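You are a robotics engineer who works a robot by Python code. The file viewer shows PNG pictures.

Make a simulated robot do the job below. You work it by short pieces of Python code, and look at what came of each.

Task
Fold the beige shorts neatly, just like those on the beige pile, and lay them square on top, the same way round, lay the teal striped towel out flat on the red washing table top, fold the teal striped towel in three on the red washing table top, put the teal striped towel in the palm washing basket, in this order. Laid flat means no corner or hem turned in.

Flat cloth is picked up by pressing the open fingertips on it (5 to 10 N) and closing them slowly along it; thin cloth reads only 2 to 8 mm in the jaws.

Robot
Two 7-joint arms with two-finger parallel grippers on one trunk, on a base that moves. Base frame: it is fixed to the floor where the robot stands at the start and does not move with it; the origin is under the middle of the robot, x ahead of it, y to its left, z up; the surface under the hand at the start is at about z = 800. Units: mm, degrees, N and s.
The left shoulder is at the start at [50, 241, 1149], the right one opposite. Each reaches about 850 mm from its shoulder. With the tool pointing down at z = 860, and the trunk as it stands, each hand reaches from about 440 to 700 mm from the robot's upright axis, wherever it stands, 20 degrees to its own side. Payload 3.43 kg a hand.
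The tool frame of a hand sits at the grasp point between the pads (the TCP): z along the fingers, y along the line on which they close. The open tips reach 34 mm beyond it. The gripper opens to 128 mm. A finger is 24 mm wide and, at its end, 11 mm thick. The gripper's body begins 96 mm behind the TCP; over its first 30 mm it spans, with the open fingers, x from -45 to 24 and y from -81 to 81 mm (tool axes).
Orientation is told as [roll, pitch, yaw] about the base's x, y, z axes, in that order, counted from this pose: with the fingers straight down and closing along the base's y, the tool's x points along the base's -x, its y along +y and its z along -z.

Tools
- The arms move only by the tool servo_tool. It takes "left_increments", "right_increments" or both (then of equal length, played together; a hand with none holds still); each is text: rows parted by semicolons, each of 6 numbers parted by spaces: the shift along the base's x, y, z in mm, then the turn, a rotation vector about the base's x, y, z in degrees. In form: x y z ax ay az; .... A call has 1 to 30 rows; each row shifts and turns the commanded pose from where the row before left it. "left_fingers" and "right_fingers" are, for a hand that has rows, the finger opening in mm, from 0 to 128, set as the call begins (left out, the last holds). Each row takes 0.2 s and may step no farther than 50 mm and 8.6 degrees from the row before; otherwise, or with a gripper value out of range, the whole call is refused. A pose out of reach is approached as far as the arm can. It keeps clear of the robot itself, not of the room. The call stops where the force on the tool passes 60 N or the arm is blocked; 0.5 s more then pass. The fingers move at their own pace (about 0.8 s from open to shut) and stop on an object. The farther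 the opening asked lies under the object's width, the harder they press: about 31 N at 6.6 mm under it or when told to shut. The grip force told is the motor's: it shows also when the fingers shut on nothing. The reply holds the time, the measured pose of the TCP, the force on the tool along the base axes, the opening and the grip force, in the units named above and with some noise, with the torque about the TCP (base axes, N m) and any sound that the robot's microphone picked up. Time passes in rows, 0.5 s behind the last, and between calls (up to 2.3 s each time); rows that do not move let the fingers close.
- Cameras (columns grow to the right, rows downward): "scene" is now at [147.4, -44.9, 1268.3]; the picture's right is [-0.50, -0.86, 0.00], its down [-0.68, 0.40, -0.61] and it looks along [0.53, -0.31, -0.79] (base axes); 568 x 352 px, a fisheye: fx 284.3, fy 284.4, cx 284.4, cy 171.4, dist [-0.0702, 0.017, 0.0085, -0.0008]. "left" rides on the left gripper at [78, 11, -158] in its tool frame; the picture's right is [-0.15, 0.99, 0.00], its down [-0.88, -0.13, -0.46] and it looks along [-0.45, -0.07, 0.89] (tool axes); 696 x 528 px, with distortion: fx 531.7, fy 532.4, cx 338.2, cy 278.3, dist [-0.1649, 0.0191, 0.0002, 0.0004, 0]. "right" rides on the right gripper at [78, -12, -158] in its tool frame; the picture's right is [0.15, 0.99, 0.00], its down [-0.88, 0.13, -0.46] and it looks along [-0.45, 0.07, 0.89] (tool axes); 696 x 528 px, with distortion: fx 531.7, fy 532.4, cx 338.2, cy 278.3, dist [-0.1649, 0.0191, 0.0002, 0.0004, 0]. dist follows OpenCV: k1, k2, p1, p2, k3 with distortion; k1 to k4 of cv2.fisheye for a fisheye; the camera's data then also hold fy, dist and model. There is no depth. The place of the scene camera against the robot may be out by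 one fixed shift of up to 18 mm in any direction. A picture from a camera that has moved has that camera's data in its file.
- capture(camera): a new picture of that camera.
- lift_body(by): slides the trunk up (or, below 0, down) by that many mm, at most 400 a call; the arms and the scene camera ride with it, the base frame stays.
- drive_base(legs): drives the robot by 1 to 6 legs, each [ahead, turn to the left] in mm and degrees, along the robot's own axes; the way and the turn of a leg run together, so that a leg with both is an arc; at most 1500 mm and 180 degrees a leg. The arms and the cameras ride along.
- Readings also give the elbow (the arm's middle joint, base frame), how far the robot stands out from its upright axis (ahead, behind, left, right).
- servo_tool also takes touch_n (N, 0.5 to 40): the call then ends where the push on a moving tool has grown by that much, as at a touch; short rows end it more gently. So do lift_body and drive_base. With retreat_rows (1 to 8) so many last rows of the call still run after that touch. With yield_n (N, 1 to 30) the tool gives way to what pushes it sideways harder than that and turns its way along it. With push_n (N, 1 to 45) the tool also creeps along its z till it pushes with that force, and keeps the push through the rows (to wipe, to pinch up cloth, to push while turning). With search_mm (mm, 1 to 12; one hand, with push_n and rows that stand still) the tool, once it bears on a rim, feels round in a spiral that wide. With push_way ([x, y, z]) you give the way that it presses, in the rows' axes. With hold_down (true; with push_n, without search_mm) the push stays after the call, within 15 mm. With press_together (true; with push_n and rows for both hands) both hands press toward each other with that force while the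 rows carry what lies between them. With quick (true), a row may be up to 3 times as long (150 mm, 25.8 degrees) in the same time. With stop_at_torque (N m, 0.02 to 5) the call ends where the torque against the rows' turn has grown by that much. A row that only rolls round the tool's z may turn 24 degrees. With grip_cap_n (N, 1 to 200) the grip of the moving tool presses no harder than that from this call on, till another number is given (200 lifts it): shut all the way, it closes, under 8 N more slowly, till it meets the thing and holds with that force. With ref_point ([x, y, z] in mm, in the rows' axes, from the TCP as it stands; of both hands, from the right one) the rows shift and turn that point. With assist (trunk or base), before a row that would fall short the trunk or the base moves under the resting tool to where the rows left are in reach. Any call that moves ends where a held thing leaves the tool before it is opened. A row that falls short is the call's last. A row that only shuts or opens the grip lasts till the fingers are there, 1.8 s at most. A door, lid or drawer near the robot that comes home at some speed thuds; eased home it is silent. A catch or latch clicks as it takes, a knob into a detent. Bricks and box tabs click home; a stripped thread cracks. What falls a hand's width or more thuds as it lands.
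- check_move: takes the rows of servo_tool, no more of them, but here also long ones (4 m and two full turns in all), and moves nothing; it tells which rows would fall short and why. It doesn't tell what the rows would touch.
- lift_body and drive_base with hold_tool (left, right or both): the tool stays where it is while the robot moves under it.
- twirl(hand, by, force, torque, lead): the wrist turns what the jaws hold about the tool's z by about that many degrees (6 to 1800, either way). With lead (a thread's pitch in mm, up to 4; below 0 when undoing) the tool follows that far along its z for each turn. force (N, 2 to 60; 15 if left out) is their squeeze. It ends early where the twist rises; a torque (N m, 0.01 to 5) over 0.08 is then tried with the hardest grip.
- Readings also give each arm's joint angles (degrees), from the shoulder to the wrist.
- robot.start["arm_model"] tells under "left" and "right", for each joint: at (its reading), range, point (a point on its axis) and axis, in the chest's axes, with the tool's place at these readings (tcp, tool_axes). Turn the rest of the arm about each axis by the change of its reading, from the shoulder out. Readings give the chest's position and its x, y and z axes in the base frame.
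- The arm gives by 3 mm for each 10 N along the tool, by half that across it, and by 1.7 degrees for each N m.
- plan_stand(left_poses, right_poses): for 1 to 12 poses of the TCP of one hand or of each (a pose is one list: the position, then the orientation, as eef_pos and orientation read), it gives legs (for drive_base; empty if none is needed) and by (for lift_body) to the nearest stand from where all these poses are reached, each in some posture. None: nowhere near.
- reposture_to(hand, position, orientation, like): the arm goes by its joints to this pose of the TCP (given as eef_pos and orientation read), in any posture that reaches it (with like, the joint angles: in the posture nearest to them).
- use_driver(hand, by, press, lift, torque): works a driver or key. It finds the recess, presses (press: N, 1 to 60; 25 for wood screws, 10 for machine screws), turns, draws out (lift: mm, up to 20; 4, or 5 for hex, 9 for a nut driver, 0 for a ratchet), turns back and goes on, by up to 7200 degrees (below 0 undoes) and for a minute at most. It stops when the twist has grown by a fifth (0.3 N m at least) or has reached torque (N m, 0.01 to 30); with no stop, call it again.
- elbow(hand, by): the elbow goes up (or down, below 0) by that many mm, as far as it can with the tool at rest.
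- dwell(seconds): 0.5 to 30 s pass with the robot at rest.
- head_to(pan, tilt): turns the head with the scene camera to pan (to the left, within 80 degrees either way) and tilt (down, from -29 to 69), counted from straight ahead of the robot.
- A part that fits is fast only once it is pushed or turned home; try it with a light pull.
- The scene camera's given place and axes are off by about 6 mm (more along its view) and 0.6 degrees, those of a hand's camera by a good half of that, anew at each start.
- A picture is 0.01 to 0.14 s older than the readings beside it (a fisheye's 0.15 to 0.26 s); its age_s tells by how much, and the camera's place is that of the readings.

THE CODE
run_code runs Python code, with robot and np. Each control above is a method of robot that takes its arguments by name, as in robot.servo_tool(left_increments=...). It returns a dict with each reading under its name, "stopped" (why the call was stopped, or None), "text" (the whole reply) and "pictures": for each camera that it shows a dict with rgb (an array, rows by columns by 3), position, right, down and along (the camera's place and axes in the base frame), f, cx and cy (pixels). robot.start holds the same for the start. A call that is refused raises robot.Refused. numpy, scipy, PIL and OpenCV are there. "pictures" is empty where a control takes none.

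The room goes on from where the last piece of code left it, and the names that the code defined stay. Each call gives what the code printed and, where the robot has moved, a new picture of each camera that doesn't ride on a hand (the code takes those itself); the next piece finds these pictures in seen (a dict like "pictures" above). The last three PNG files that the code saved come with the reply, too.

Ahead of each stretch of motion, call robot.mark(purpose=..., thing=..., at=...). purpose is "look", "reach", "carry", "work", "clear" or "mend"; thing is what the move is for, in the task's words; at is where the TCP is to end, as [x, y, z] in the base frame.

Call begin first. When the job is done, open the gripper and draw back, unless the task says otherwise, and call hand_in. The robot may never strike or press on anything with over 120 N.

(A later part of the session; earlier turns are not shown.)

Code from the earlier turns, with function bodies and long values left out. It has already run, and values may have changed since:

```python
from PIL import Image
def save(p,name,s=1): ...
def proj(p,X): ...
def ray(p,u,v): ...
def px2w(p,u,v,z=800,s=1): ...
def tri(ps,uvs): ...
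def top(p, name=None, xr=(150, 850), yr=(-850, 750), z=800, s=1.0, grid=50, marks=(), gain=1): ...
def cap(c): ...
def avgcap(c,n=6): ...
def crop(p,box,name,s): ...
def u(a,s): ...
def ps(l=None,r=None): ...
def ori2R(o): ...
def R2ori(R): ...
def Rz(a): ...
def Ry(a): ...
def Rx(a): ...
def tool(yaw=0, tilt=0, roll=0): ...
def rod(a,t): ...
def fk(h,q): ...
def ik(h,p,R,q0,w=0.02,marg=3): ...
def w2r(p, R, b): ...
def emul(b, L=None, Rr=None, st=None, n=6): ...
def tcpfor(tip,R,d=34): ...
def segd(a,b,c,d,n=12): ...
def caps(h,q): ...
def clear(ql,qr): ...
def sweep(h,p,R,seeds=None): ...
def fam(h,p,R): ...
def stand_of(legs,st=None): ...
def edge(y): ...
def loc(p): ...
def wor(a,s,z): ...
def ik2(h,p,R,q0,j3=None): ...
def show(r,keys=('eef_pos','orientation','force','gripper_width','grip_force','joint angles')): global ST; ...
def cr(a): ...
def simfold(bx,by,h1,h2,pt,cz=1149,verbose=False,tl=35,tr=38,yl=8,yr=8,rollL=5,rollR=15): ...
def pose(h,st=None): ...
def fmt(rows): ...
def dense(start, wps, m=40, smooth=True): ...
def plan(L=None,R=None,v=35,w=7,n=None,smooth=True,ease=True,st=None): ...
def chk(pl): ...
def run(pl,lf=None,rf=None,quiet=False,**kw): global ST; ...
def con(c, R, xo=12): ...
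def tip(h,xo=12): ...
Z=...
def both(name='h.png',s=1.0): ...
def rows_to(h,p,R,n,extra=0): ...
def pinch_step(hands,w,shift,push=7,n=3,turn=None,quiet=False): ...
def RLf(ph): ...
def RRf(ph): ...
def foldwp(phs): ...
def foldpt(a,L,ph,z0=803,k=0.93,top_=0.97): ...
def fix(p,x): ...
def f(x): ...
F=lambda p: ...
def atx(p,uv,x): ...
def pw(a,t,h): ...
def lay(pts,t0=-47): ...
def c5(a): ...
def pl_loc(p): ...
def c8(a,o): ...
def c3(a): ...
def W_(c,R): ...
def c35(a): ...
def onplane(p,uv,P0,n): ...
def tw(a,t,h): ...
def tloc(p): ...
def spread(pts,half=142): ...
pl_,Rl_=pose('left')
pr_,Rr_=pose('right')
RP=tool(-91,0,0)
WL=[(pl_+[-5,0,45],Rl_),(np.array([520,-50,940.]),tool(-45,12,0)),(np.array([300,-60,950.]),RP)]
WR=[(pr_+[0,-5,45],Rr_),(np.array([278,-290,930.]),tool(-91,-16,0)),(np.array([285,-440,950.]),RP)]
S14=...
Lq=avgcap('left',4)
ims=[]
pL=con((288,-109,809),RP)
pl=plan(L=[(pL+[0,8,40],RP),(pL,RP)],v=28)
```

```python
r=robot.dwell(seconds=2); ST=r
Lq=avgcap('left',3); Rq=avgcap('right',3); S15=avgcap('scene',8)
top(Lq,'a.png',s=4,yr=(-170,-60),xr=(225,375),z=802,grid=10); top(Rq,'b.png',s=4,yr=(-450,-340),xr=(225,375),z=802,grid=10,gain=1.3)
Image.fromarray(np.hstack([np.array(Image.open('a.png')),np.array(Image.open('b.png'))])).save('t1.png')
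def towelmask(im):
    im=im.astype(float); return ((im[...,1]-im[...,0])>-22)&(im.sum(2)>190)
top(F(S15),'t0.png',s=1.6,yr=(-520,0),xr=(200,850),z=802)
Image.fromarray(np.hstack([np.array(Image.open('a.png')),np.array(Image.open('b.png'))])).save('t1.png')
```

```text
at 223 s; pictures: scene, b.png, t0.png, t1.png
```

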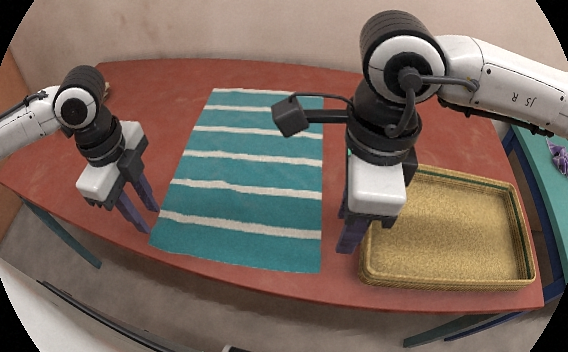

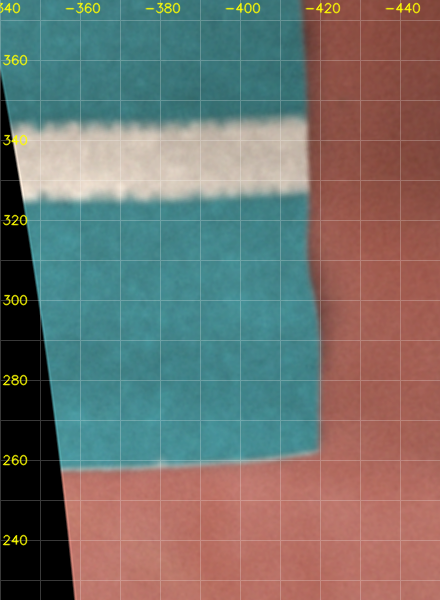

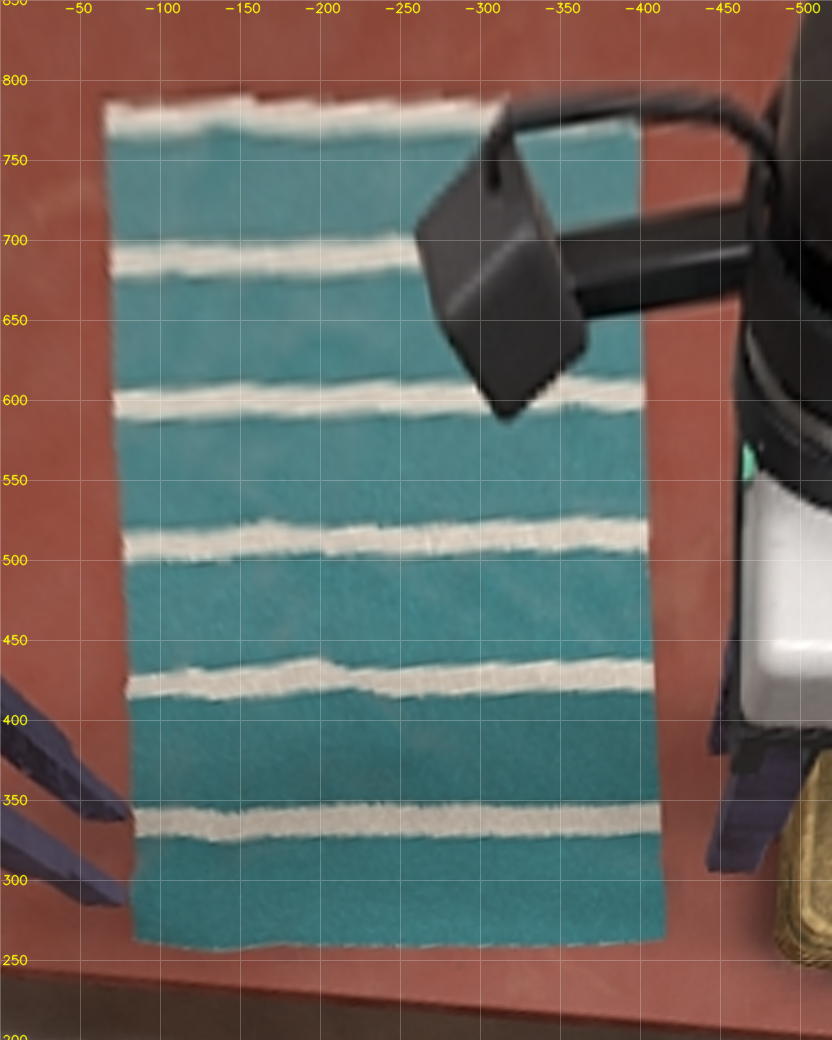

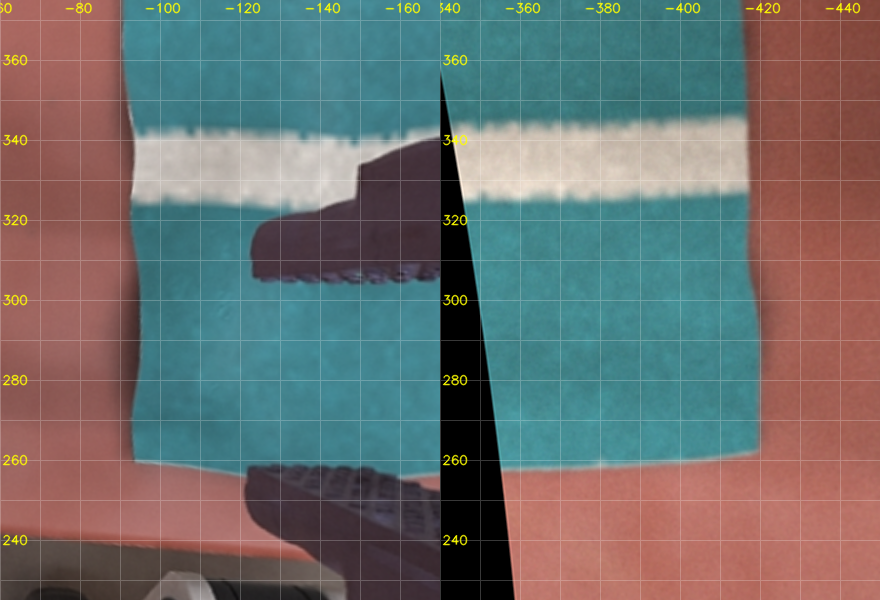

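```python
RP=tool(-88.5,0,0)
pL=con((286,-110,806),RP); pR=con((288,-403,806),RP)
robot.mark(purpose='reach',thing='teal striped towel',at=pL.round().tolist())
pl=plan(L=[(pL+[0,0,30],RP),(pL,RP)],R=[(pR+[0,0,40],RP),(pR,RP)],v=25)
if chk(pl):
    run(pl,lf=40,rf=40,quiet=True); run({'left':Z(6),'right':Z(6)},push_n=6,push_way=[0,0,-1]); both('h1.png')
    robot.mark(purpose='work',thing='teal striped towel',at=(pL+[18,0,-5]).round().tolist())
    pinch_step(['left','right'],21,9,push=6,n=2,quiet=True); both('h2.png'); pinch_step(['left','right'],0,9,push=6,n=3); both(); print(tip('left'),tip('right'))
```

```text
check: 6 rows: every row is in reach
t 225.8 stopped: None base [-59.8, -379.8, -4.2] chest [-64.4, -378.3, 1147.0]
  left eef_pos=[285.7, -110.1, 835.8] orientation=[0.0, 0.0, -88.6] force=[-0.9, 1.0, 8.4] gripper_width=39.5 grip_force=0.1 joint angles=[69.8, 73.7, -84.4, 130.2, 76.7, -83.1, -27.1]
  right eef_pos=[288.0, -403.2, 835.5] orientation=[0.1, 0.1, -88.7] force=[-1.3, -1.0, 4.9] gripper_width=40.0 grip_force=0.0 joint angles=[87.8, 13.2, -101.8, 106.9, -95.7, 78.8, -1.3]
   ["left joints allow a turn about the tool's z of: [140.0, -200.0]", "right joints allow a turn about the tool's z of: [180.0, -170.0]", 'stops so far: 3']
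t 228.0 stopped: None base [-59.8, -379.8, -4.2] chest [-64.7, -378.3, 1147.1]
  left eef_pos=[303.2, -110.2, 835.9] orientation=[0.0, 0.1, -88.2] force=[-1.9, 1.4, 6.4] gripper_width=2.9 grip_force=7.9 joint angles=[70.1, 71.5, -83.8, 126.5, 77.5, -83.7, -28.5]
  right eef_pos=[305.3, -402.3, 835.5] orientation=[0.1, 0.0, -88.7] force=[-1.8, -0.7, 6.7] gripper_width=2.9 grip_force=8.0 joint angles=[87.7, 12.7, -101.5, 103.1, -95.1, 78.9, -4.5]
   ["left joints allow a turn about the tool's z of: [140.0, -200.0]", "right joints allow a turn about the tool's z of: [180.0, -160.0]", 'stops so far: 3']
[ 303.2 -110.1  801.9] [ 305.4 -402.3  801.5]
at 228 s; pictures: scene, h1.png, h2.png, h.png
```

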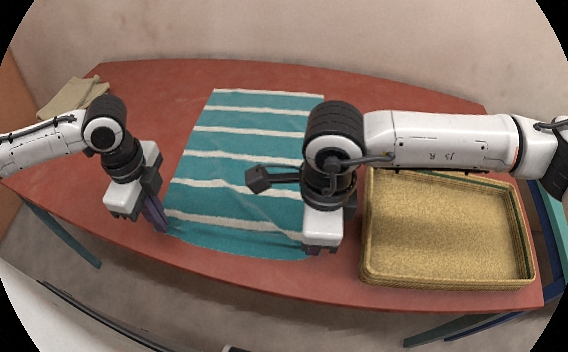

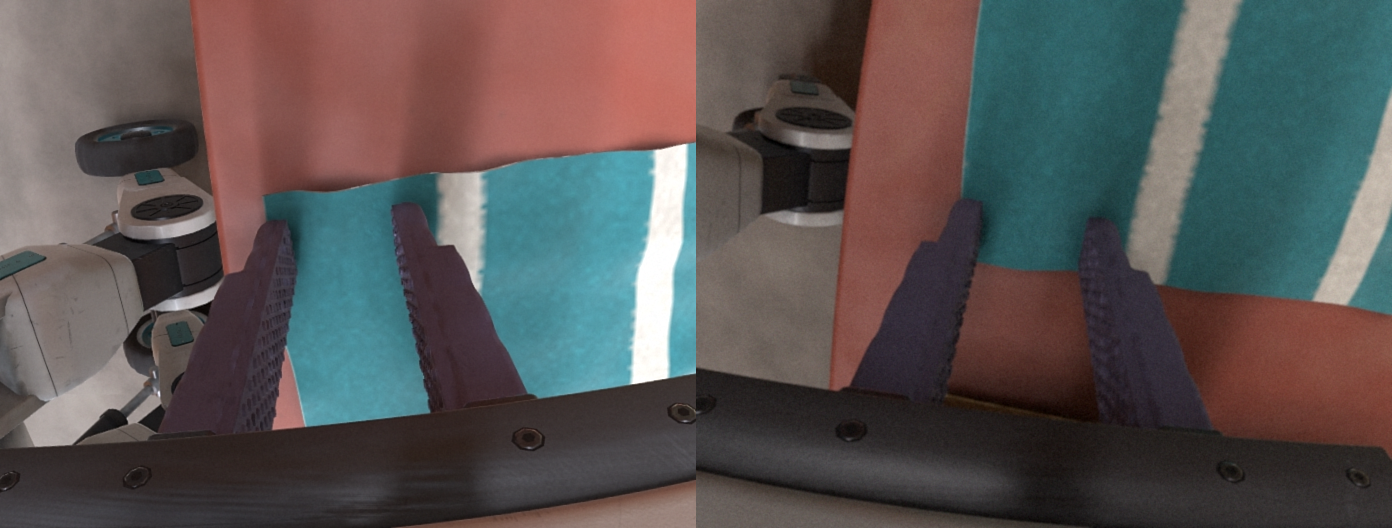

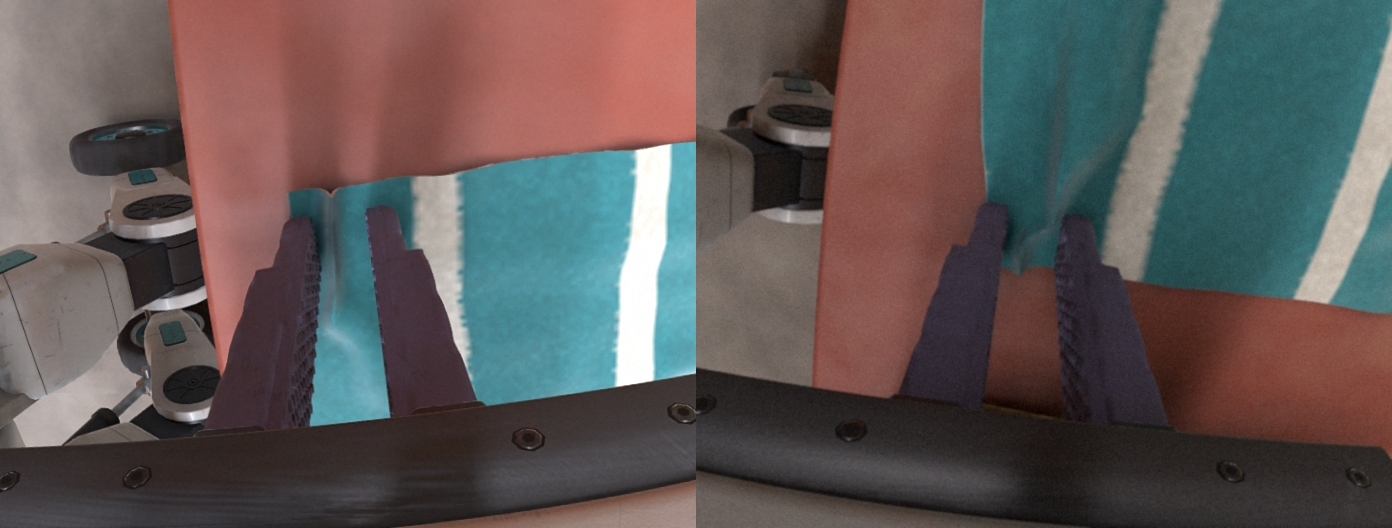

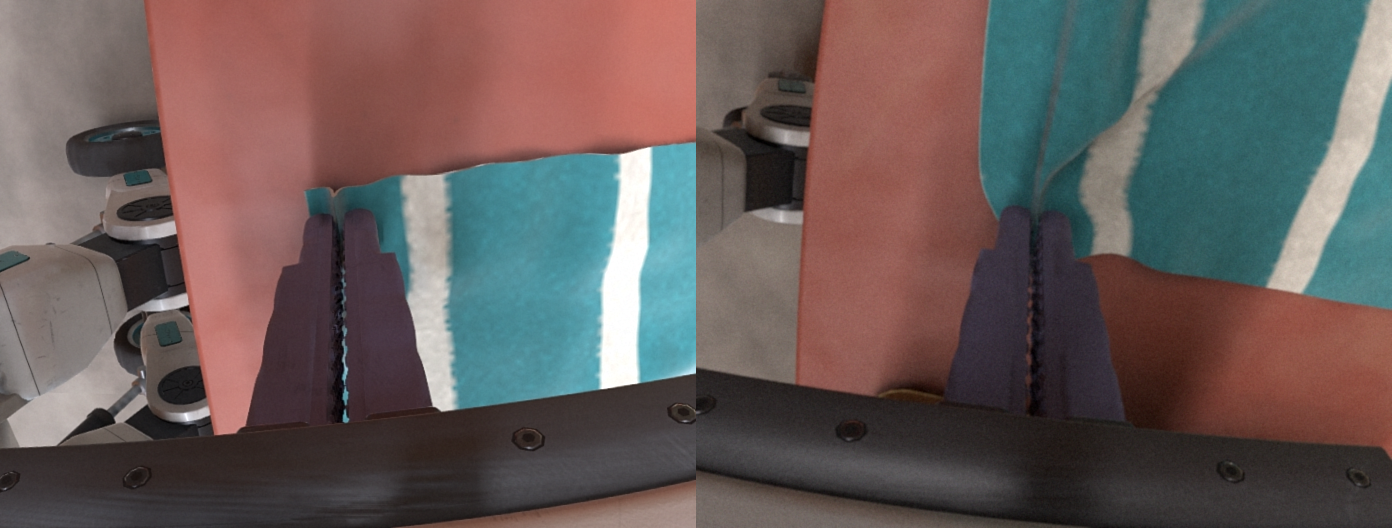

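```python
ha=np.radians(1.5); ux=np.array([np.cos(ha),np.sin(ha),0]); uy=np.array([-ux[1],ux[0],0])
tL0,tR0=tip('left',0),tip('right',0)
def fw(pts,wid=0):
    WL=[];WR=[]
    for d,h,ro in pts:
        R=tool(-88.5,0,ro); WL.append(W_(tL0+d*ux+wid*uy+[0,0,h],R)); WR.append(W_(tR0+d*ux-wid*uy+[0,0,h],R))
    return WL,WR
WL,WR=fw([(-12,45,0),(-62,112,-12)],1); pl=plan(L=WL,R=WR,v=20)
robot.mark(purpose='work',thing='teal striped towel',at=WL[-1][0].round().tolist())
if chk(pl):
    run(pl); Lq,Rq=both(); S16=avgcap('scene',4); top(F(S16),'t0.png',s=1.6,yr=(-520,0),xr=(200,850),z=802); crop(S16,(110,70,400,310),'c.png',4)
```

```text
check: 8 rows: every row is in reach
t 230.1 stopped: None base [-59.8, -379.8, -4.2] chest [-63.7, -378.2, 1146.9]
  left eef_pos=[248.8, -110.5, 944.9] orientation=[-11.8, -0.2, -88.6] force=[0.9, -1.4, -3.4] gripper_width=2.6 grip_force=7.9 joint angles=[80.7, 73.3, -73.4, 129.7, 103.6, -102.8, -26.1]
  right eef_pos=[251.6, -404.8, 944.2] orientation=[-12.1, -0.1, -88.3] force=[-0.1, -0.3, -0.5] gripper_width=2.6 grip_force=7.9 joint angles=[94.8, 14.1, -89.8, 105.7, -73.0, 91.1, -4.2]
   ["left joints allow a turn about the tool's z of: [140.0, -200.0]", "right joints allow a turn about the tool's z of: [230.0, -170.0]", 'stops so far: 3']
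at 230 s; pictures: scene, h.png, t0.png, c.png
```

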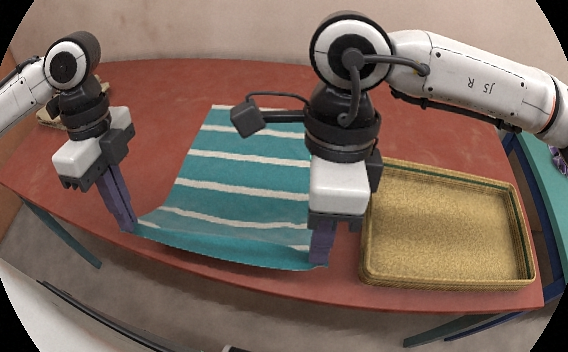

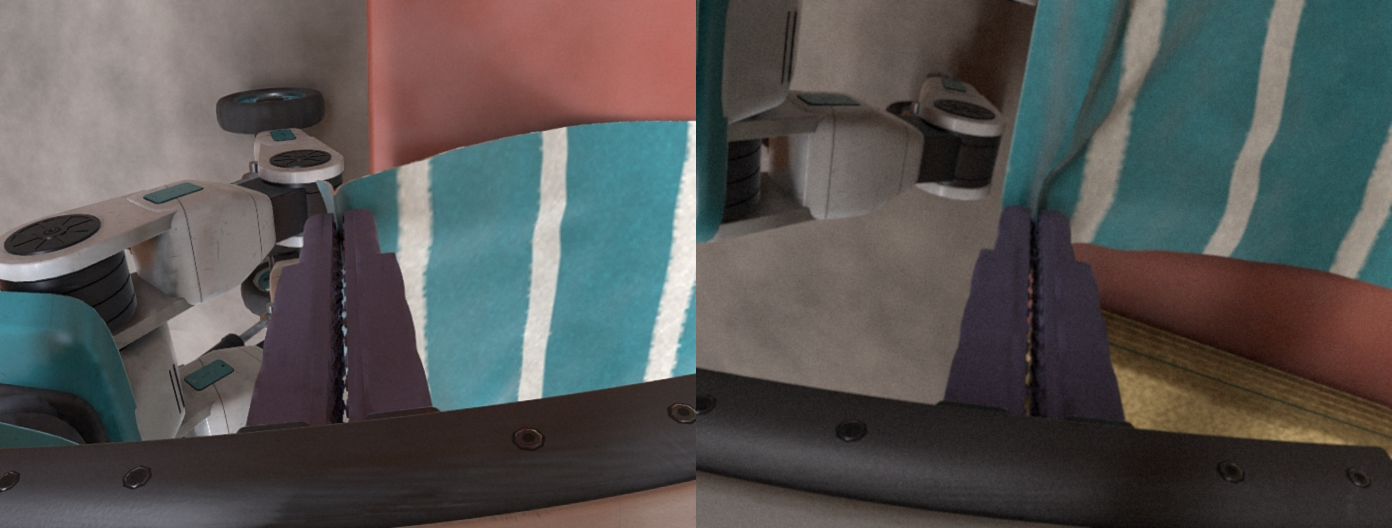

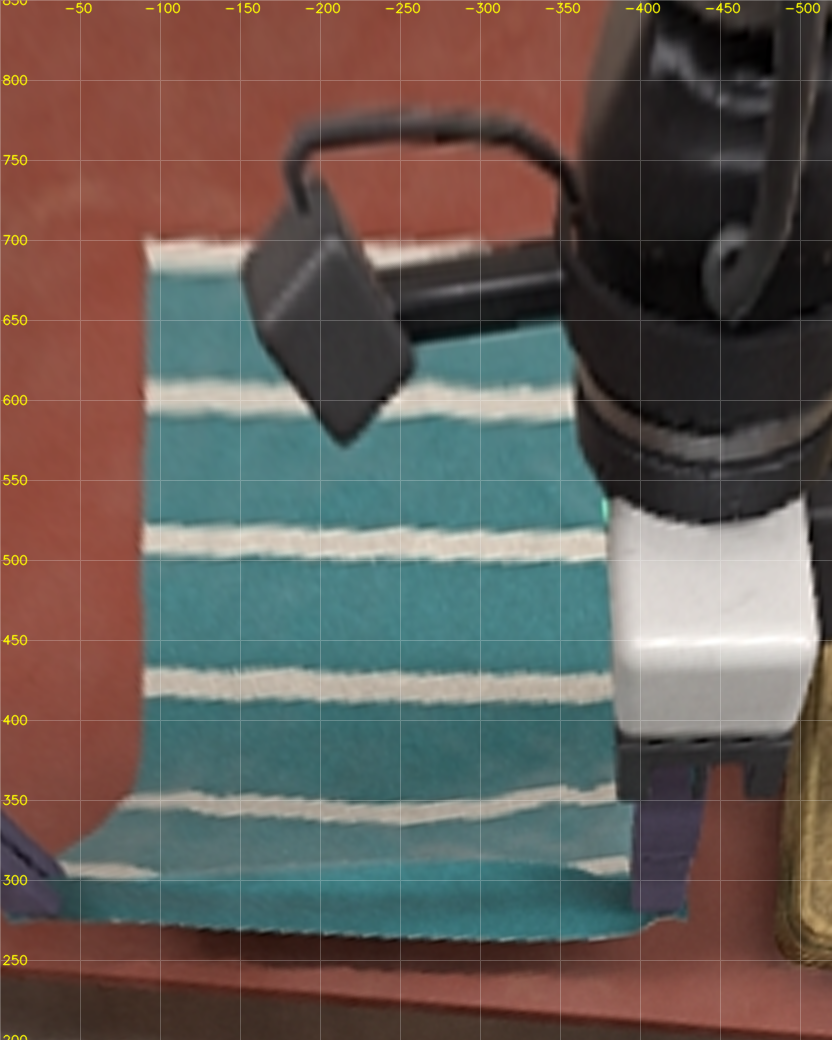

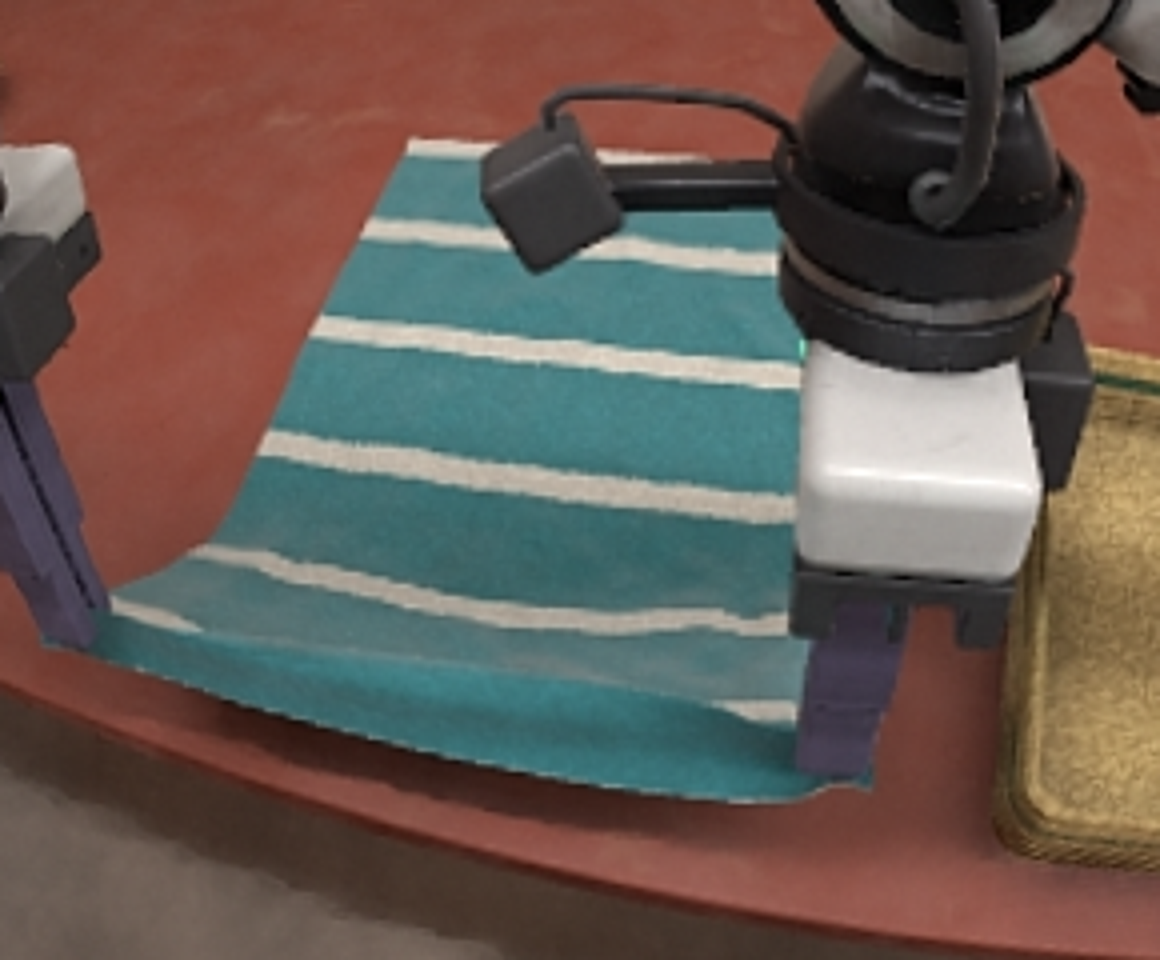

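```python
p=avgcap('scene',3)
save(p,'s.png') if False else None
show(ST)
```

```text
t 230.1 stopped: None base [-59.8, -379.8, -4.2] chest [-63.7, -378.2, 1146.9]
  left eef_pos=[248.8, -110.5, 944.9] orientation=[-11.8, -0.2, -88.6] force=[0.9, -1.4, -3.4] gripper_width=2.6 grip_force=7.9 joint angles=[80.7, 73.3, -73.4, 129.7, 103.6, -102.8, -26.1]
  right eef_pos=[251.6, -404.8, 944.2] orientation=[-12.1, -0.1, -88.3] force=[-0.1, -0.3, -0.5] gripper_width=2.6 grip_force=7.9 joint angles=[94.8, 14.1, -89.8, 105.7, -73.0, 91.1, -4.2]
   ["left joints allow a turn about the tool's z of: [140.0, -200.0]", "right joints allow a turn about the tool's z of: [230.0, -170.0]", 'stops so far: 3']
at 230 s; pictures: none, as the robot has not moved
```

```python
p=avgcap('scene',4)
crop(p,(0,0,568,352),'s.png',2.2)
top(F(p),'t.png',xr=(100,850),yr=(-950,50),s=1.2)
a,b=both()
```

```text
at 230 s; pictures: s.png, t.png, h.png
```

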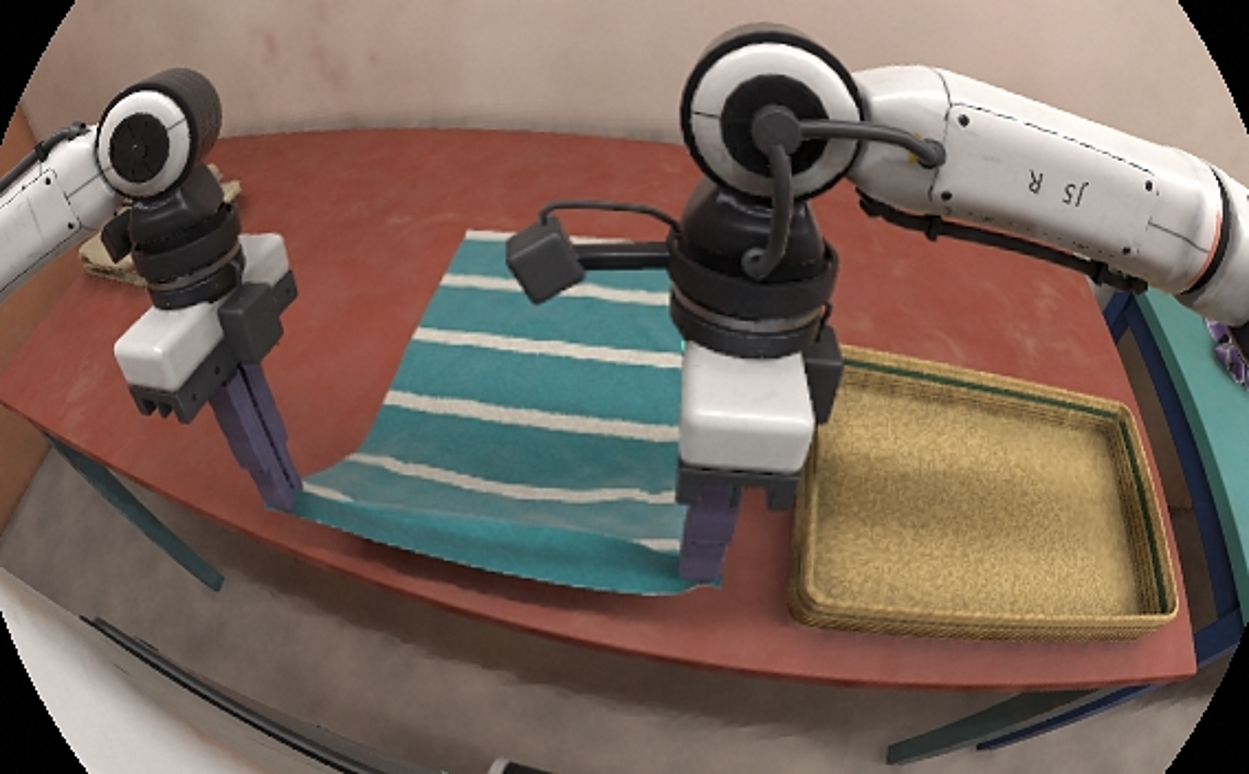

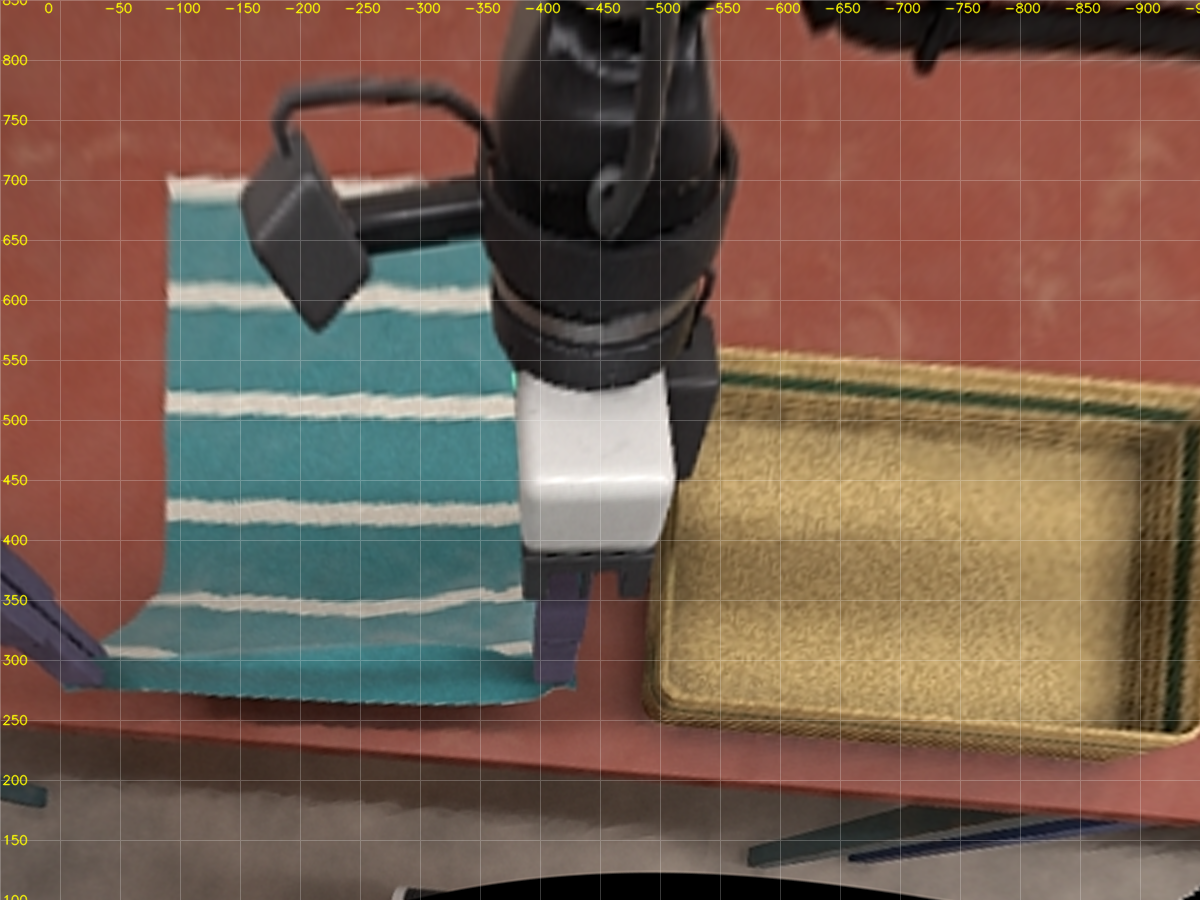

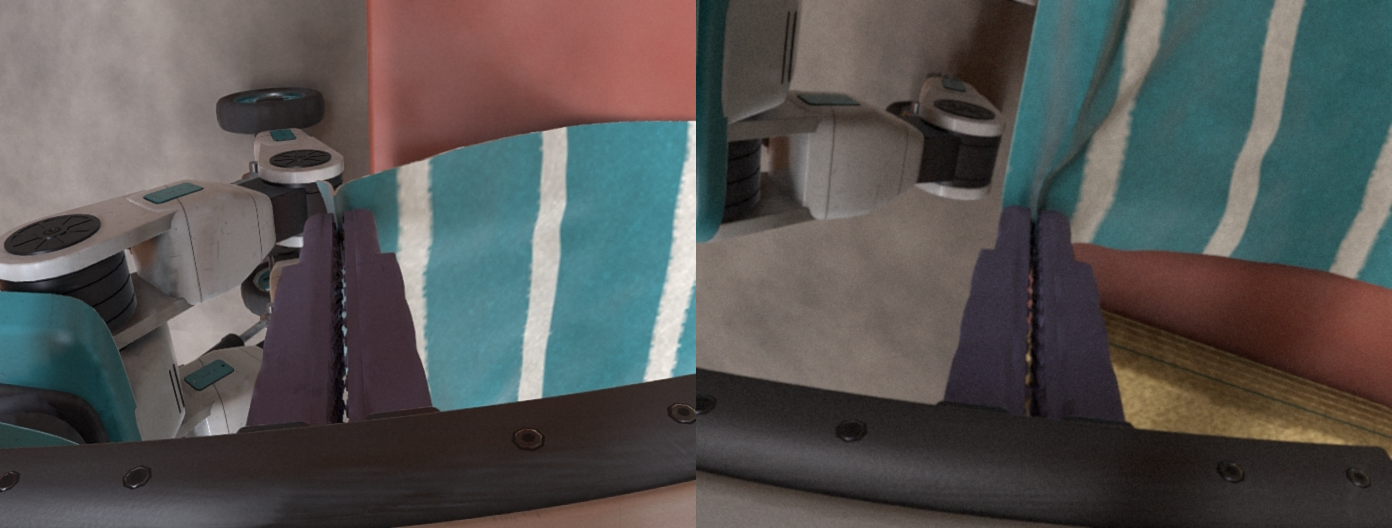

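```python
WL,WR=fw([(-20,120,-16),(40,124,-26),(85,90,-36),(125,52,-45),(165,14,-52)])
pl=plan(L=WL,R=WR,v=22,w=5); ok=chk(pl)
WL,WR=fw([(-20,120,-16),(40,124,-26),(85,90,-36)])
pl=plan(L=WL,R=WR,v=20,w=5)
if ok:
    robot.mark(purpose='work',thing='teal striped towel',at=[470,-260,830])
    r=run(pl)
    p=avgcap('scene',3); crop(p,(0,0,568,352),'s.png',2.2); a,b=both()
    print(tip('left',0),tip('right',0))
```

```text
check: 15 rows: left hand would fall short: row 12, 13, 14, 15 (row 12: joint 3, 6 at its end (1 is at the shoulder); short by 20.0 mm and 3.0 degrees; no clear posture reaches the last pose from here; it does with the base 200.0 mm ahead and 0.0 to the left; with assist the robot looks for a place from which the rows are in reach)
right hand would fall short: row 9, 10, 11, 12, 13, 14, 15 (row 9: joint 6 at its end (1 is at the shoulder); short by 17.0 mm and 3.0 degrees; no clear posture reaches the last pose from here; it does with the base 300.0 mm ahead and 0.0 to the left; with assist the robot looks for a place from which the rows are in reach)
at 230 s; pictures: scene
```

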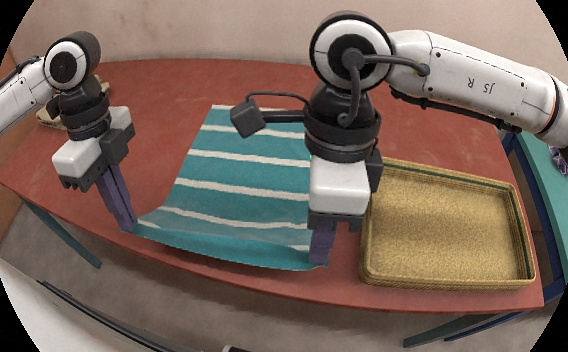

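```python
b=stand_of([[114,7]]); print(b, (edge(b[1])-b[0])*np.cos(np.radians(4.5)))
bb=(b[0]-3.9,b[1]+1.5,b[2],1147)
WL,WR=fw([(-20,120,-15),(40,124,-20),(80,94,-22)])
pl=plan(L=WL,R=WR,v=20,w=5); chk(pl)
WL2,WR2=fw([(80,94,-22),(125,52,-42),(165,14,-52)])
print(emul(bb,WL2,WR2))
for tl in (0,8,14):
    RL=tool(-90,0,0); RR=tool(-90,-tl,0)
    print(tl,RR[:,2].round(2))
    print(emul(bb,[WL2[0],W_([672,-115,830],RL),W_([672,-115,800],RL)],[WR2[0],W_([670,-408,830],RR),W_([670,-408,800],RR)]))
print(ST['text'])
```

```text
[  54.1 -381.2    2.8] 159.57296870826036
check: 10 rows: every row is in reach
left hand would fall short: row 3 (row 3: joint 3, 6 at its end (1 is at the shoulder); short by 8.0 mm and 1.0 degrees; no clear posture reaches the last pose from here; it does with the base 100.0 mm ahead and 0.0 to the left; it does with the tool turned by [-1.0, -15.0, 0.0] degrees about the base axes; with assist the robot looks for a place from which the rows are in reach)
right hand would fall short: row 3 (row 3: joint 6 at its end (1 is at the shoulder); short by 19.0 mm and 3.0 degrees; no clear posture reaches the last pose from here; it does with the base 100.0 mm ahead and 0.0 to the left; it does with the tool turned by [11.0, -22.0, -17.0] degrees about the base axes; with assist the robot looks for a place from which the rows are in reach)
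0 [ 0.  0. -1.]
every row is in reach
8 [-0.    0.14 -0.99]
every row is in reach
14 [-0.    0.24 -0.97]
every row is in reach
time_s: 230.1
left_eef_pos: [248.8, -110.5, 944.9]
left_orientation: [-11.8, -0.2, -88.6]
left_force: [0.9, -1.4, -3.4]
left_moment: [0.06, 0.25, 0.04]
left_gripper_width: 2.6
left_grip_force: 7.9
left_joint angles: [80.7, 73.3, -73.4, 129.7, 103.6, -102.8, -26.1]
left_elbow: [134.0, 141.0, 1135.0]
right_eef_pos: [251.6, -404.8, 944.2]
right_orientation: [-12.1, -0.1, -88.3]
right_force: [-0.1, -0.3, -0.5]
right_moment: [0.09, -0.16, -0.09]
right_gripper_width: 2.6
right_grip_force: 7.9
right_joint angles: [94.8, 14.1, -89.8, 105.7, -73.0, 91.1, -4.2]
right_elbow: [267.0, -702.0, 1173.0]
left joints allow a turn about the tool's z of: [140.0, -200.0]
right joints allow a turn about the tool's z of: [230.0, -170.0]
trunk travel left (down, up): [-318.0, 83.0]
robot x, y, heading: [-59.8, -379.8, -4.2]
stands out: [420.0, 280.0, 600.0, 340.0]
chest position: [-63.7, -378.2, 1146.9]
chest axes: [[0.9971, -0.0767, 0.0], [0.0767, 0.9971, 0.0001], [0.0, -0.0001, 1.0]]
head pan, tilt: [12.0, 50.1]
stops so far: 3
at 230 s; pictures: scene
```

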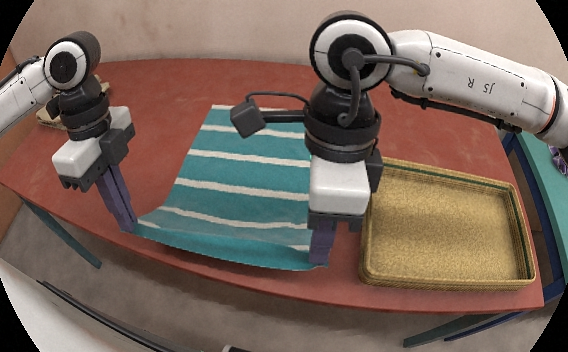

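```python
for cz in (1147,1190,1225):
  for ro in (-38,-43,-48):
    WL2,WR2=fw([(80,94,-22),(125,52,ro+8),(165,14,ro)])
    t=emul((bb[0],bb[1],bb[2],cz),WL2,WR2)
    print(cz,ro,[l[:120] for l in t.split('\n')])
```

```text
1147 -38 ['every row is in reach']
1147 -43 ['every row is in reach']
1147 -48 ['right hand would fall short: row 3 (row 3: joint 6 at its end (1 is at the shoulder); short by 9.0 mm and 1.0 degrees; n']
1190 -38 ['every row is in reach']
1190 -43 ['every row is in reach']
1190 -48 ['right hand would fall short: row 3 (row 3: joint 6 at its end (1 is at the shoulder); short by 17.0 mm and 2.0 degrees; ']
1225 -38 ['every row is in reach']
1225 -43 ['right hand would fall short: row 3 (row 3: the arm is stretched; short by 10.0 mm and 1.0 degrees; the last pose is in r']
1225 -48 ['left hand would fall short: row 3 (row 3: joint 6 at its end (1 is at the shoulder); short by 9.0 mm and 1.0 degrees; th', 'right hand would fall short: row 3 (row 3: the arm is stretched; short by 25.0 mm and 3.0 degrees; no clear posture reac']
at 230 s; pictures: scene
```

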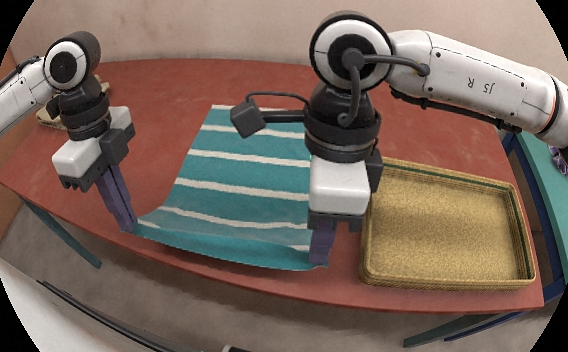

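```python
WL,WR=fw([(-20,120,-15),(40,124,-20),(80,94,-23)])
pl=plan(L=WL,R=WR,v=20,w=5)
robot.mark(purpose='work',thing='teal striped towel',at=[400,-260,925])
r=run(pl)
p=avgcap('scene',3); crop(p,(0,0,568,352),'s.png',2.2); a,b=both()
top(F(p),'t.png',xr=(150,800),yr=(-600,50),s=1.4)
print(tip('left',0),tip('right',0))
```

```text
t 232.8 stopped: None base [-59.8, -379.8, -4.2] chest [-63.5, -378.0, 1148.6]
  left eef_pos=[396.6, -107.3, 926.7] orientation=[-23.0, -0.1, -88.6] force=[-1.2, 0.3, 0.3] gripper_width=2.6 grip_force=7.6 joint angles=[90.0, 49.1, -90.8, 82.4, 105.1, -106.8, -48.8]
  right eef_pos=[398.0, -400.0, 926.5] orientation=[-22.9, 0.1, -88.5] force=[-0.7, 0.1, -0.1] gripper_width=2.6 grip_force=8.1 joint angles=[90.1, -2.7, -91.2, 50.7, -71.8, 104.3, -40.5]
   ["left joints allow a turn about the tool's z of: [120.0, -220.0]", "right joints allow a turn about the tool's z of: [220.0, -130.0]", 'stops so far: 3']
[ 383.3 -107.7  895.4] [ 384.8 -400.3  895.2]
at 233 s; pictures: scene, s.png, h.png, t.png
```

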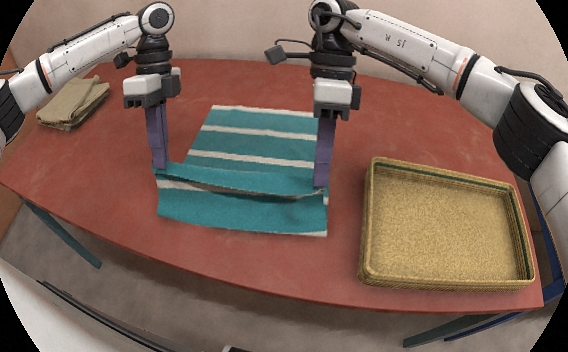

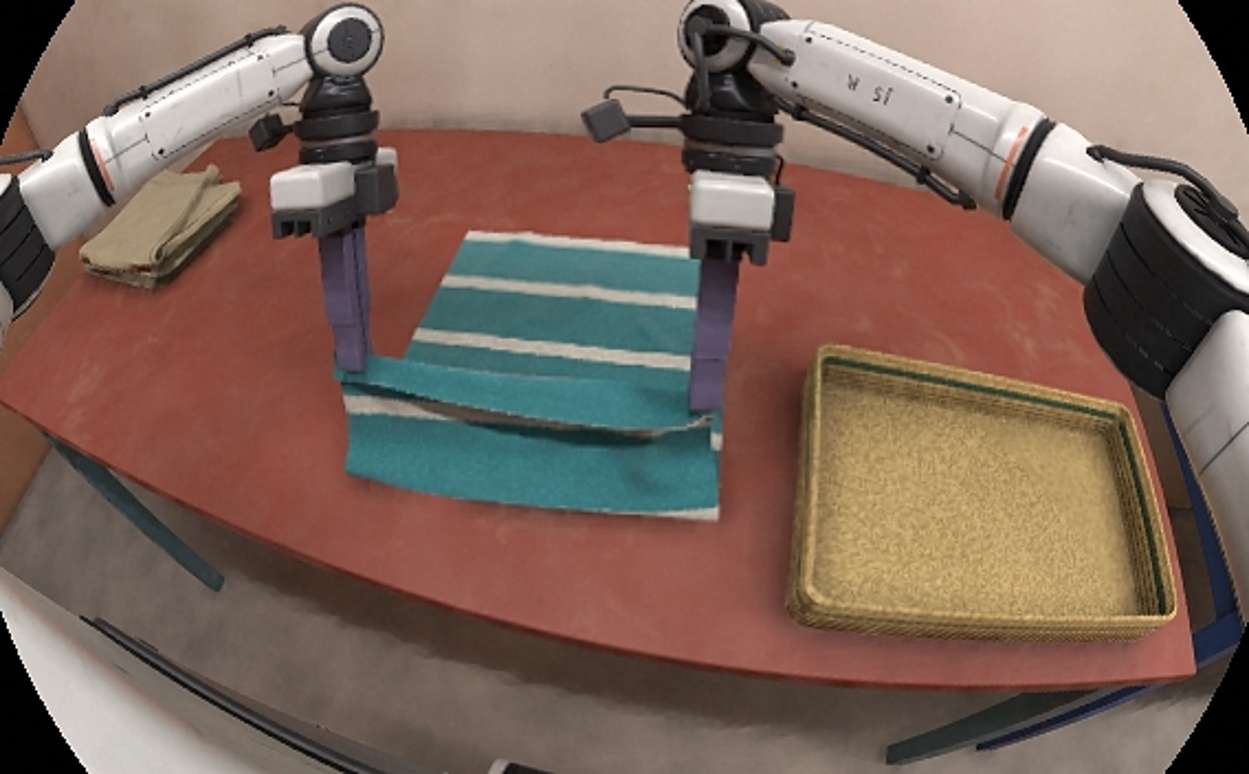

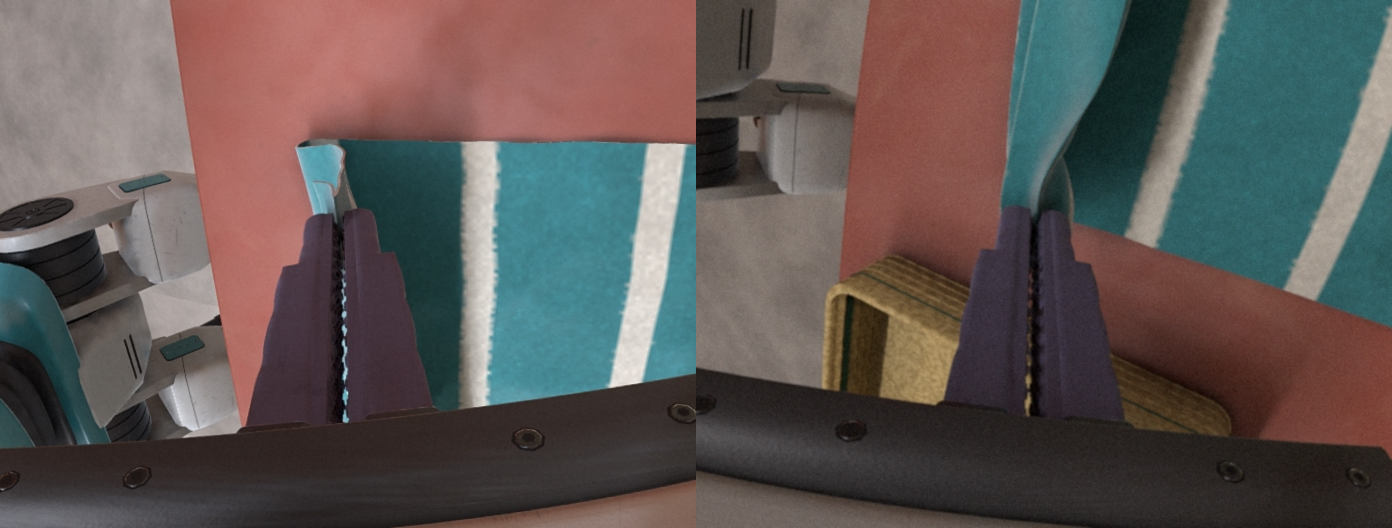

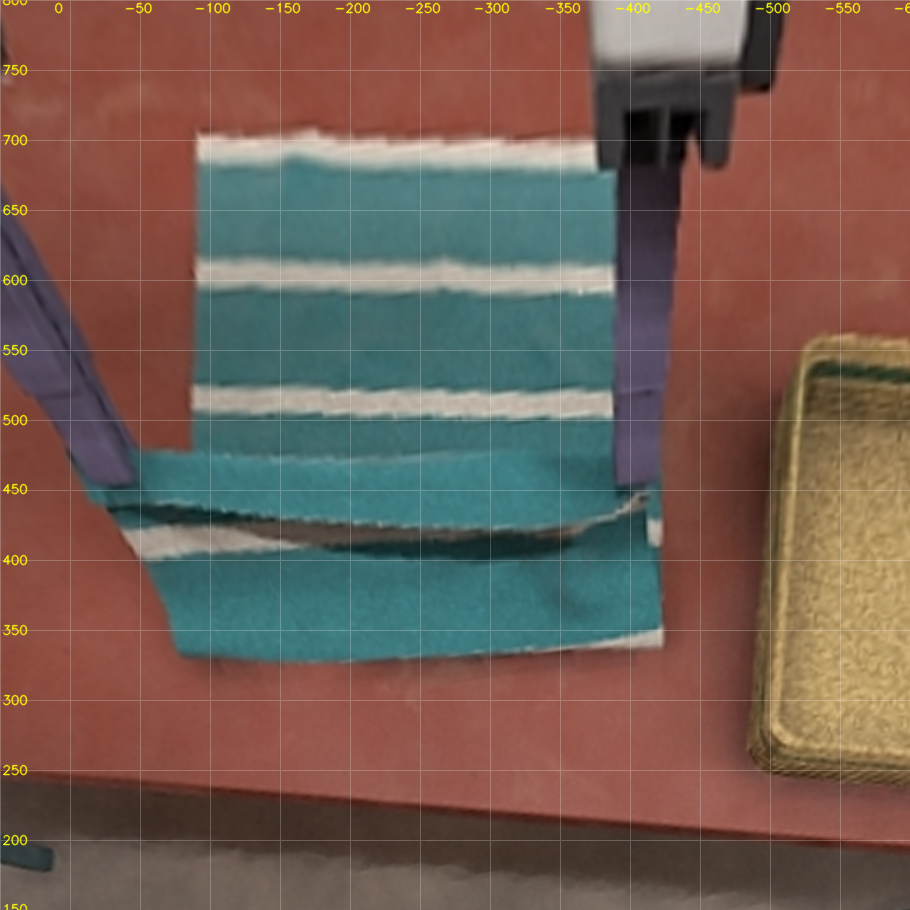

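```python
robot.mark(purpose='work',thing='teal striped towel',at=[495,-255,840])
r=robot.drive_base(legs=[[114,7]],hold_tool='both'); ST=r; show(r)
WL,WR=fw([(125,54,-38),(160,22,-43)])
pl=plan(L=WL,R=WR,v=16,w=5); ok=chk(pl)
if ok and not r['stopped']:
    r=run(pl)
p=avgcap('scene',3); crop(p,(0,0,568,352),'s.png',2.2); a,b=both()
top(F(p),'t.png',xr=(150,800),yr=(-600,50),s=1.4)
print(tip('left',0),tip('right',0))
```

```text
t 236.5 stopped: None base [50.1, -379.9, 2.4] chest [49.8, -379.8, 1147.0]
  left eef_pos=[396.4, -107.9, 926.9] orientation=[-22.9, 0.1, -88.7] force=[0.2, -0.1, -0.9] gripper_width=2.6 grip_force=7.6 joint angles=[90.0, 53.6, -90.4, 105.7, 107.9, -103.9, -36.9]
  right eef_pos=[398.3, -400.7, 926.7] orientation=[-23.2, 0.1, -88.7] force=[-0.5, 1.3, -1.3] gripper_width=2.6 grip_force=7.8 joint angles=[89.9, 19.3, -90.5, 95.5, -67.5, 94.4, -11.9]
   ['stops so far: 3']
check: 9 rows: every row is in reach
t 238.9 stopped: None base [50.2, -379.9, 2.4] chest [49.9, -379.9, 1148.3]
  left eef_pos=[486.4, -105.0, 848.3] orientation=[-42.9, -0.2, -88.4] force=[-0.7, -2.8, -1.9] gripper_width=2.6 grip_force=7.9 joint angles=[82.3, 24.4, -102.9, 48.2, 112.4, -113.0, -66.2]
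  right eef_pos=[488.4, -398.2, 847.9] orientation=[-43.0, 0.2, -88.6] force=[1.4, 1.0, -1.0] gripper_width=2.6 grip_force=7.9 joint angles=[78.3, -4.0, -95.2, 31.8, -65.7, 111.9, -50.0]
   ["left joints allow a turn about the tool's z of: [100.0, -250.0]", "right joints allow a turn about the tool's z of: [230.0, -120.0]", 'stops so far: 3']
[ 463.3 -105.7  823.4] [ 465.2 -398.7  823. ]
at 239 s; pictures: scene, s.png, h.png, t.png
```

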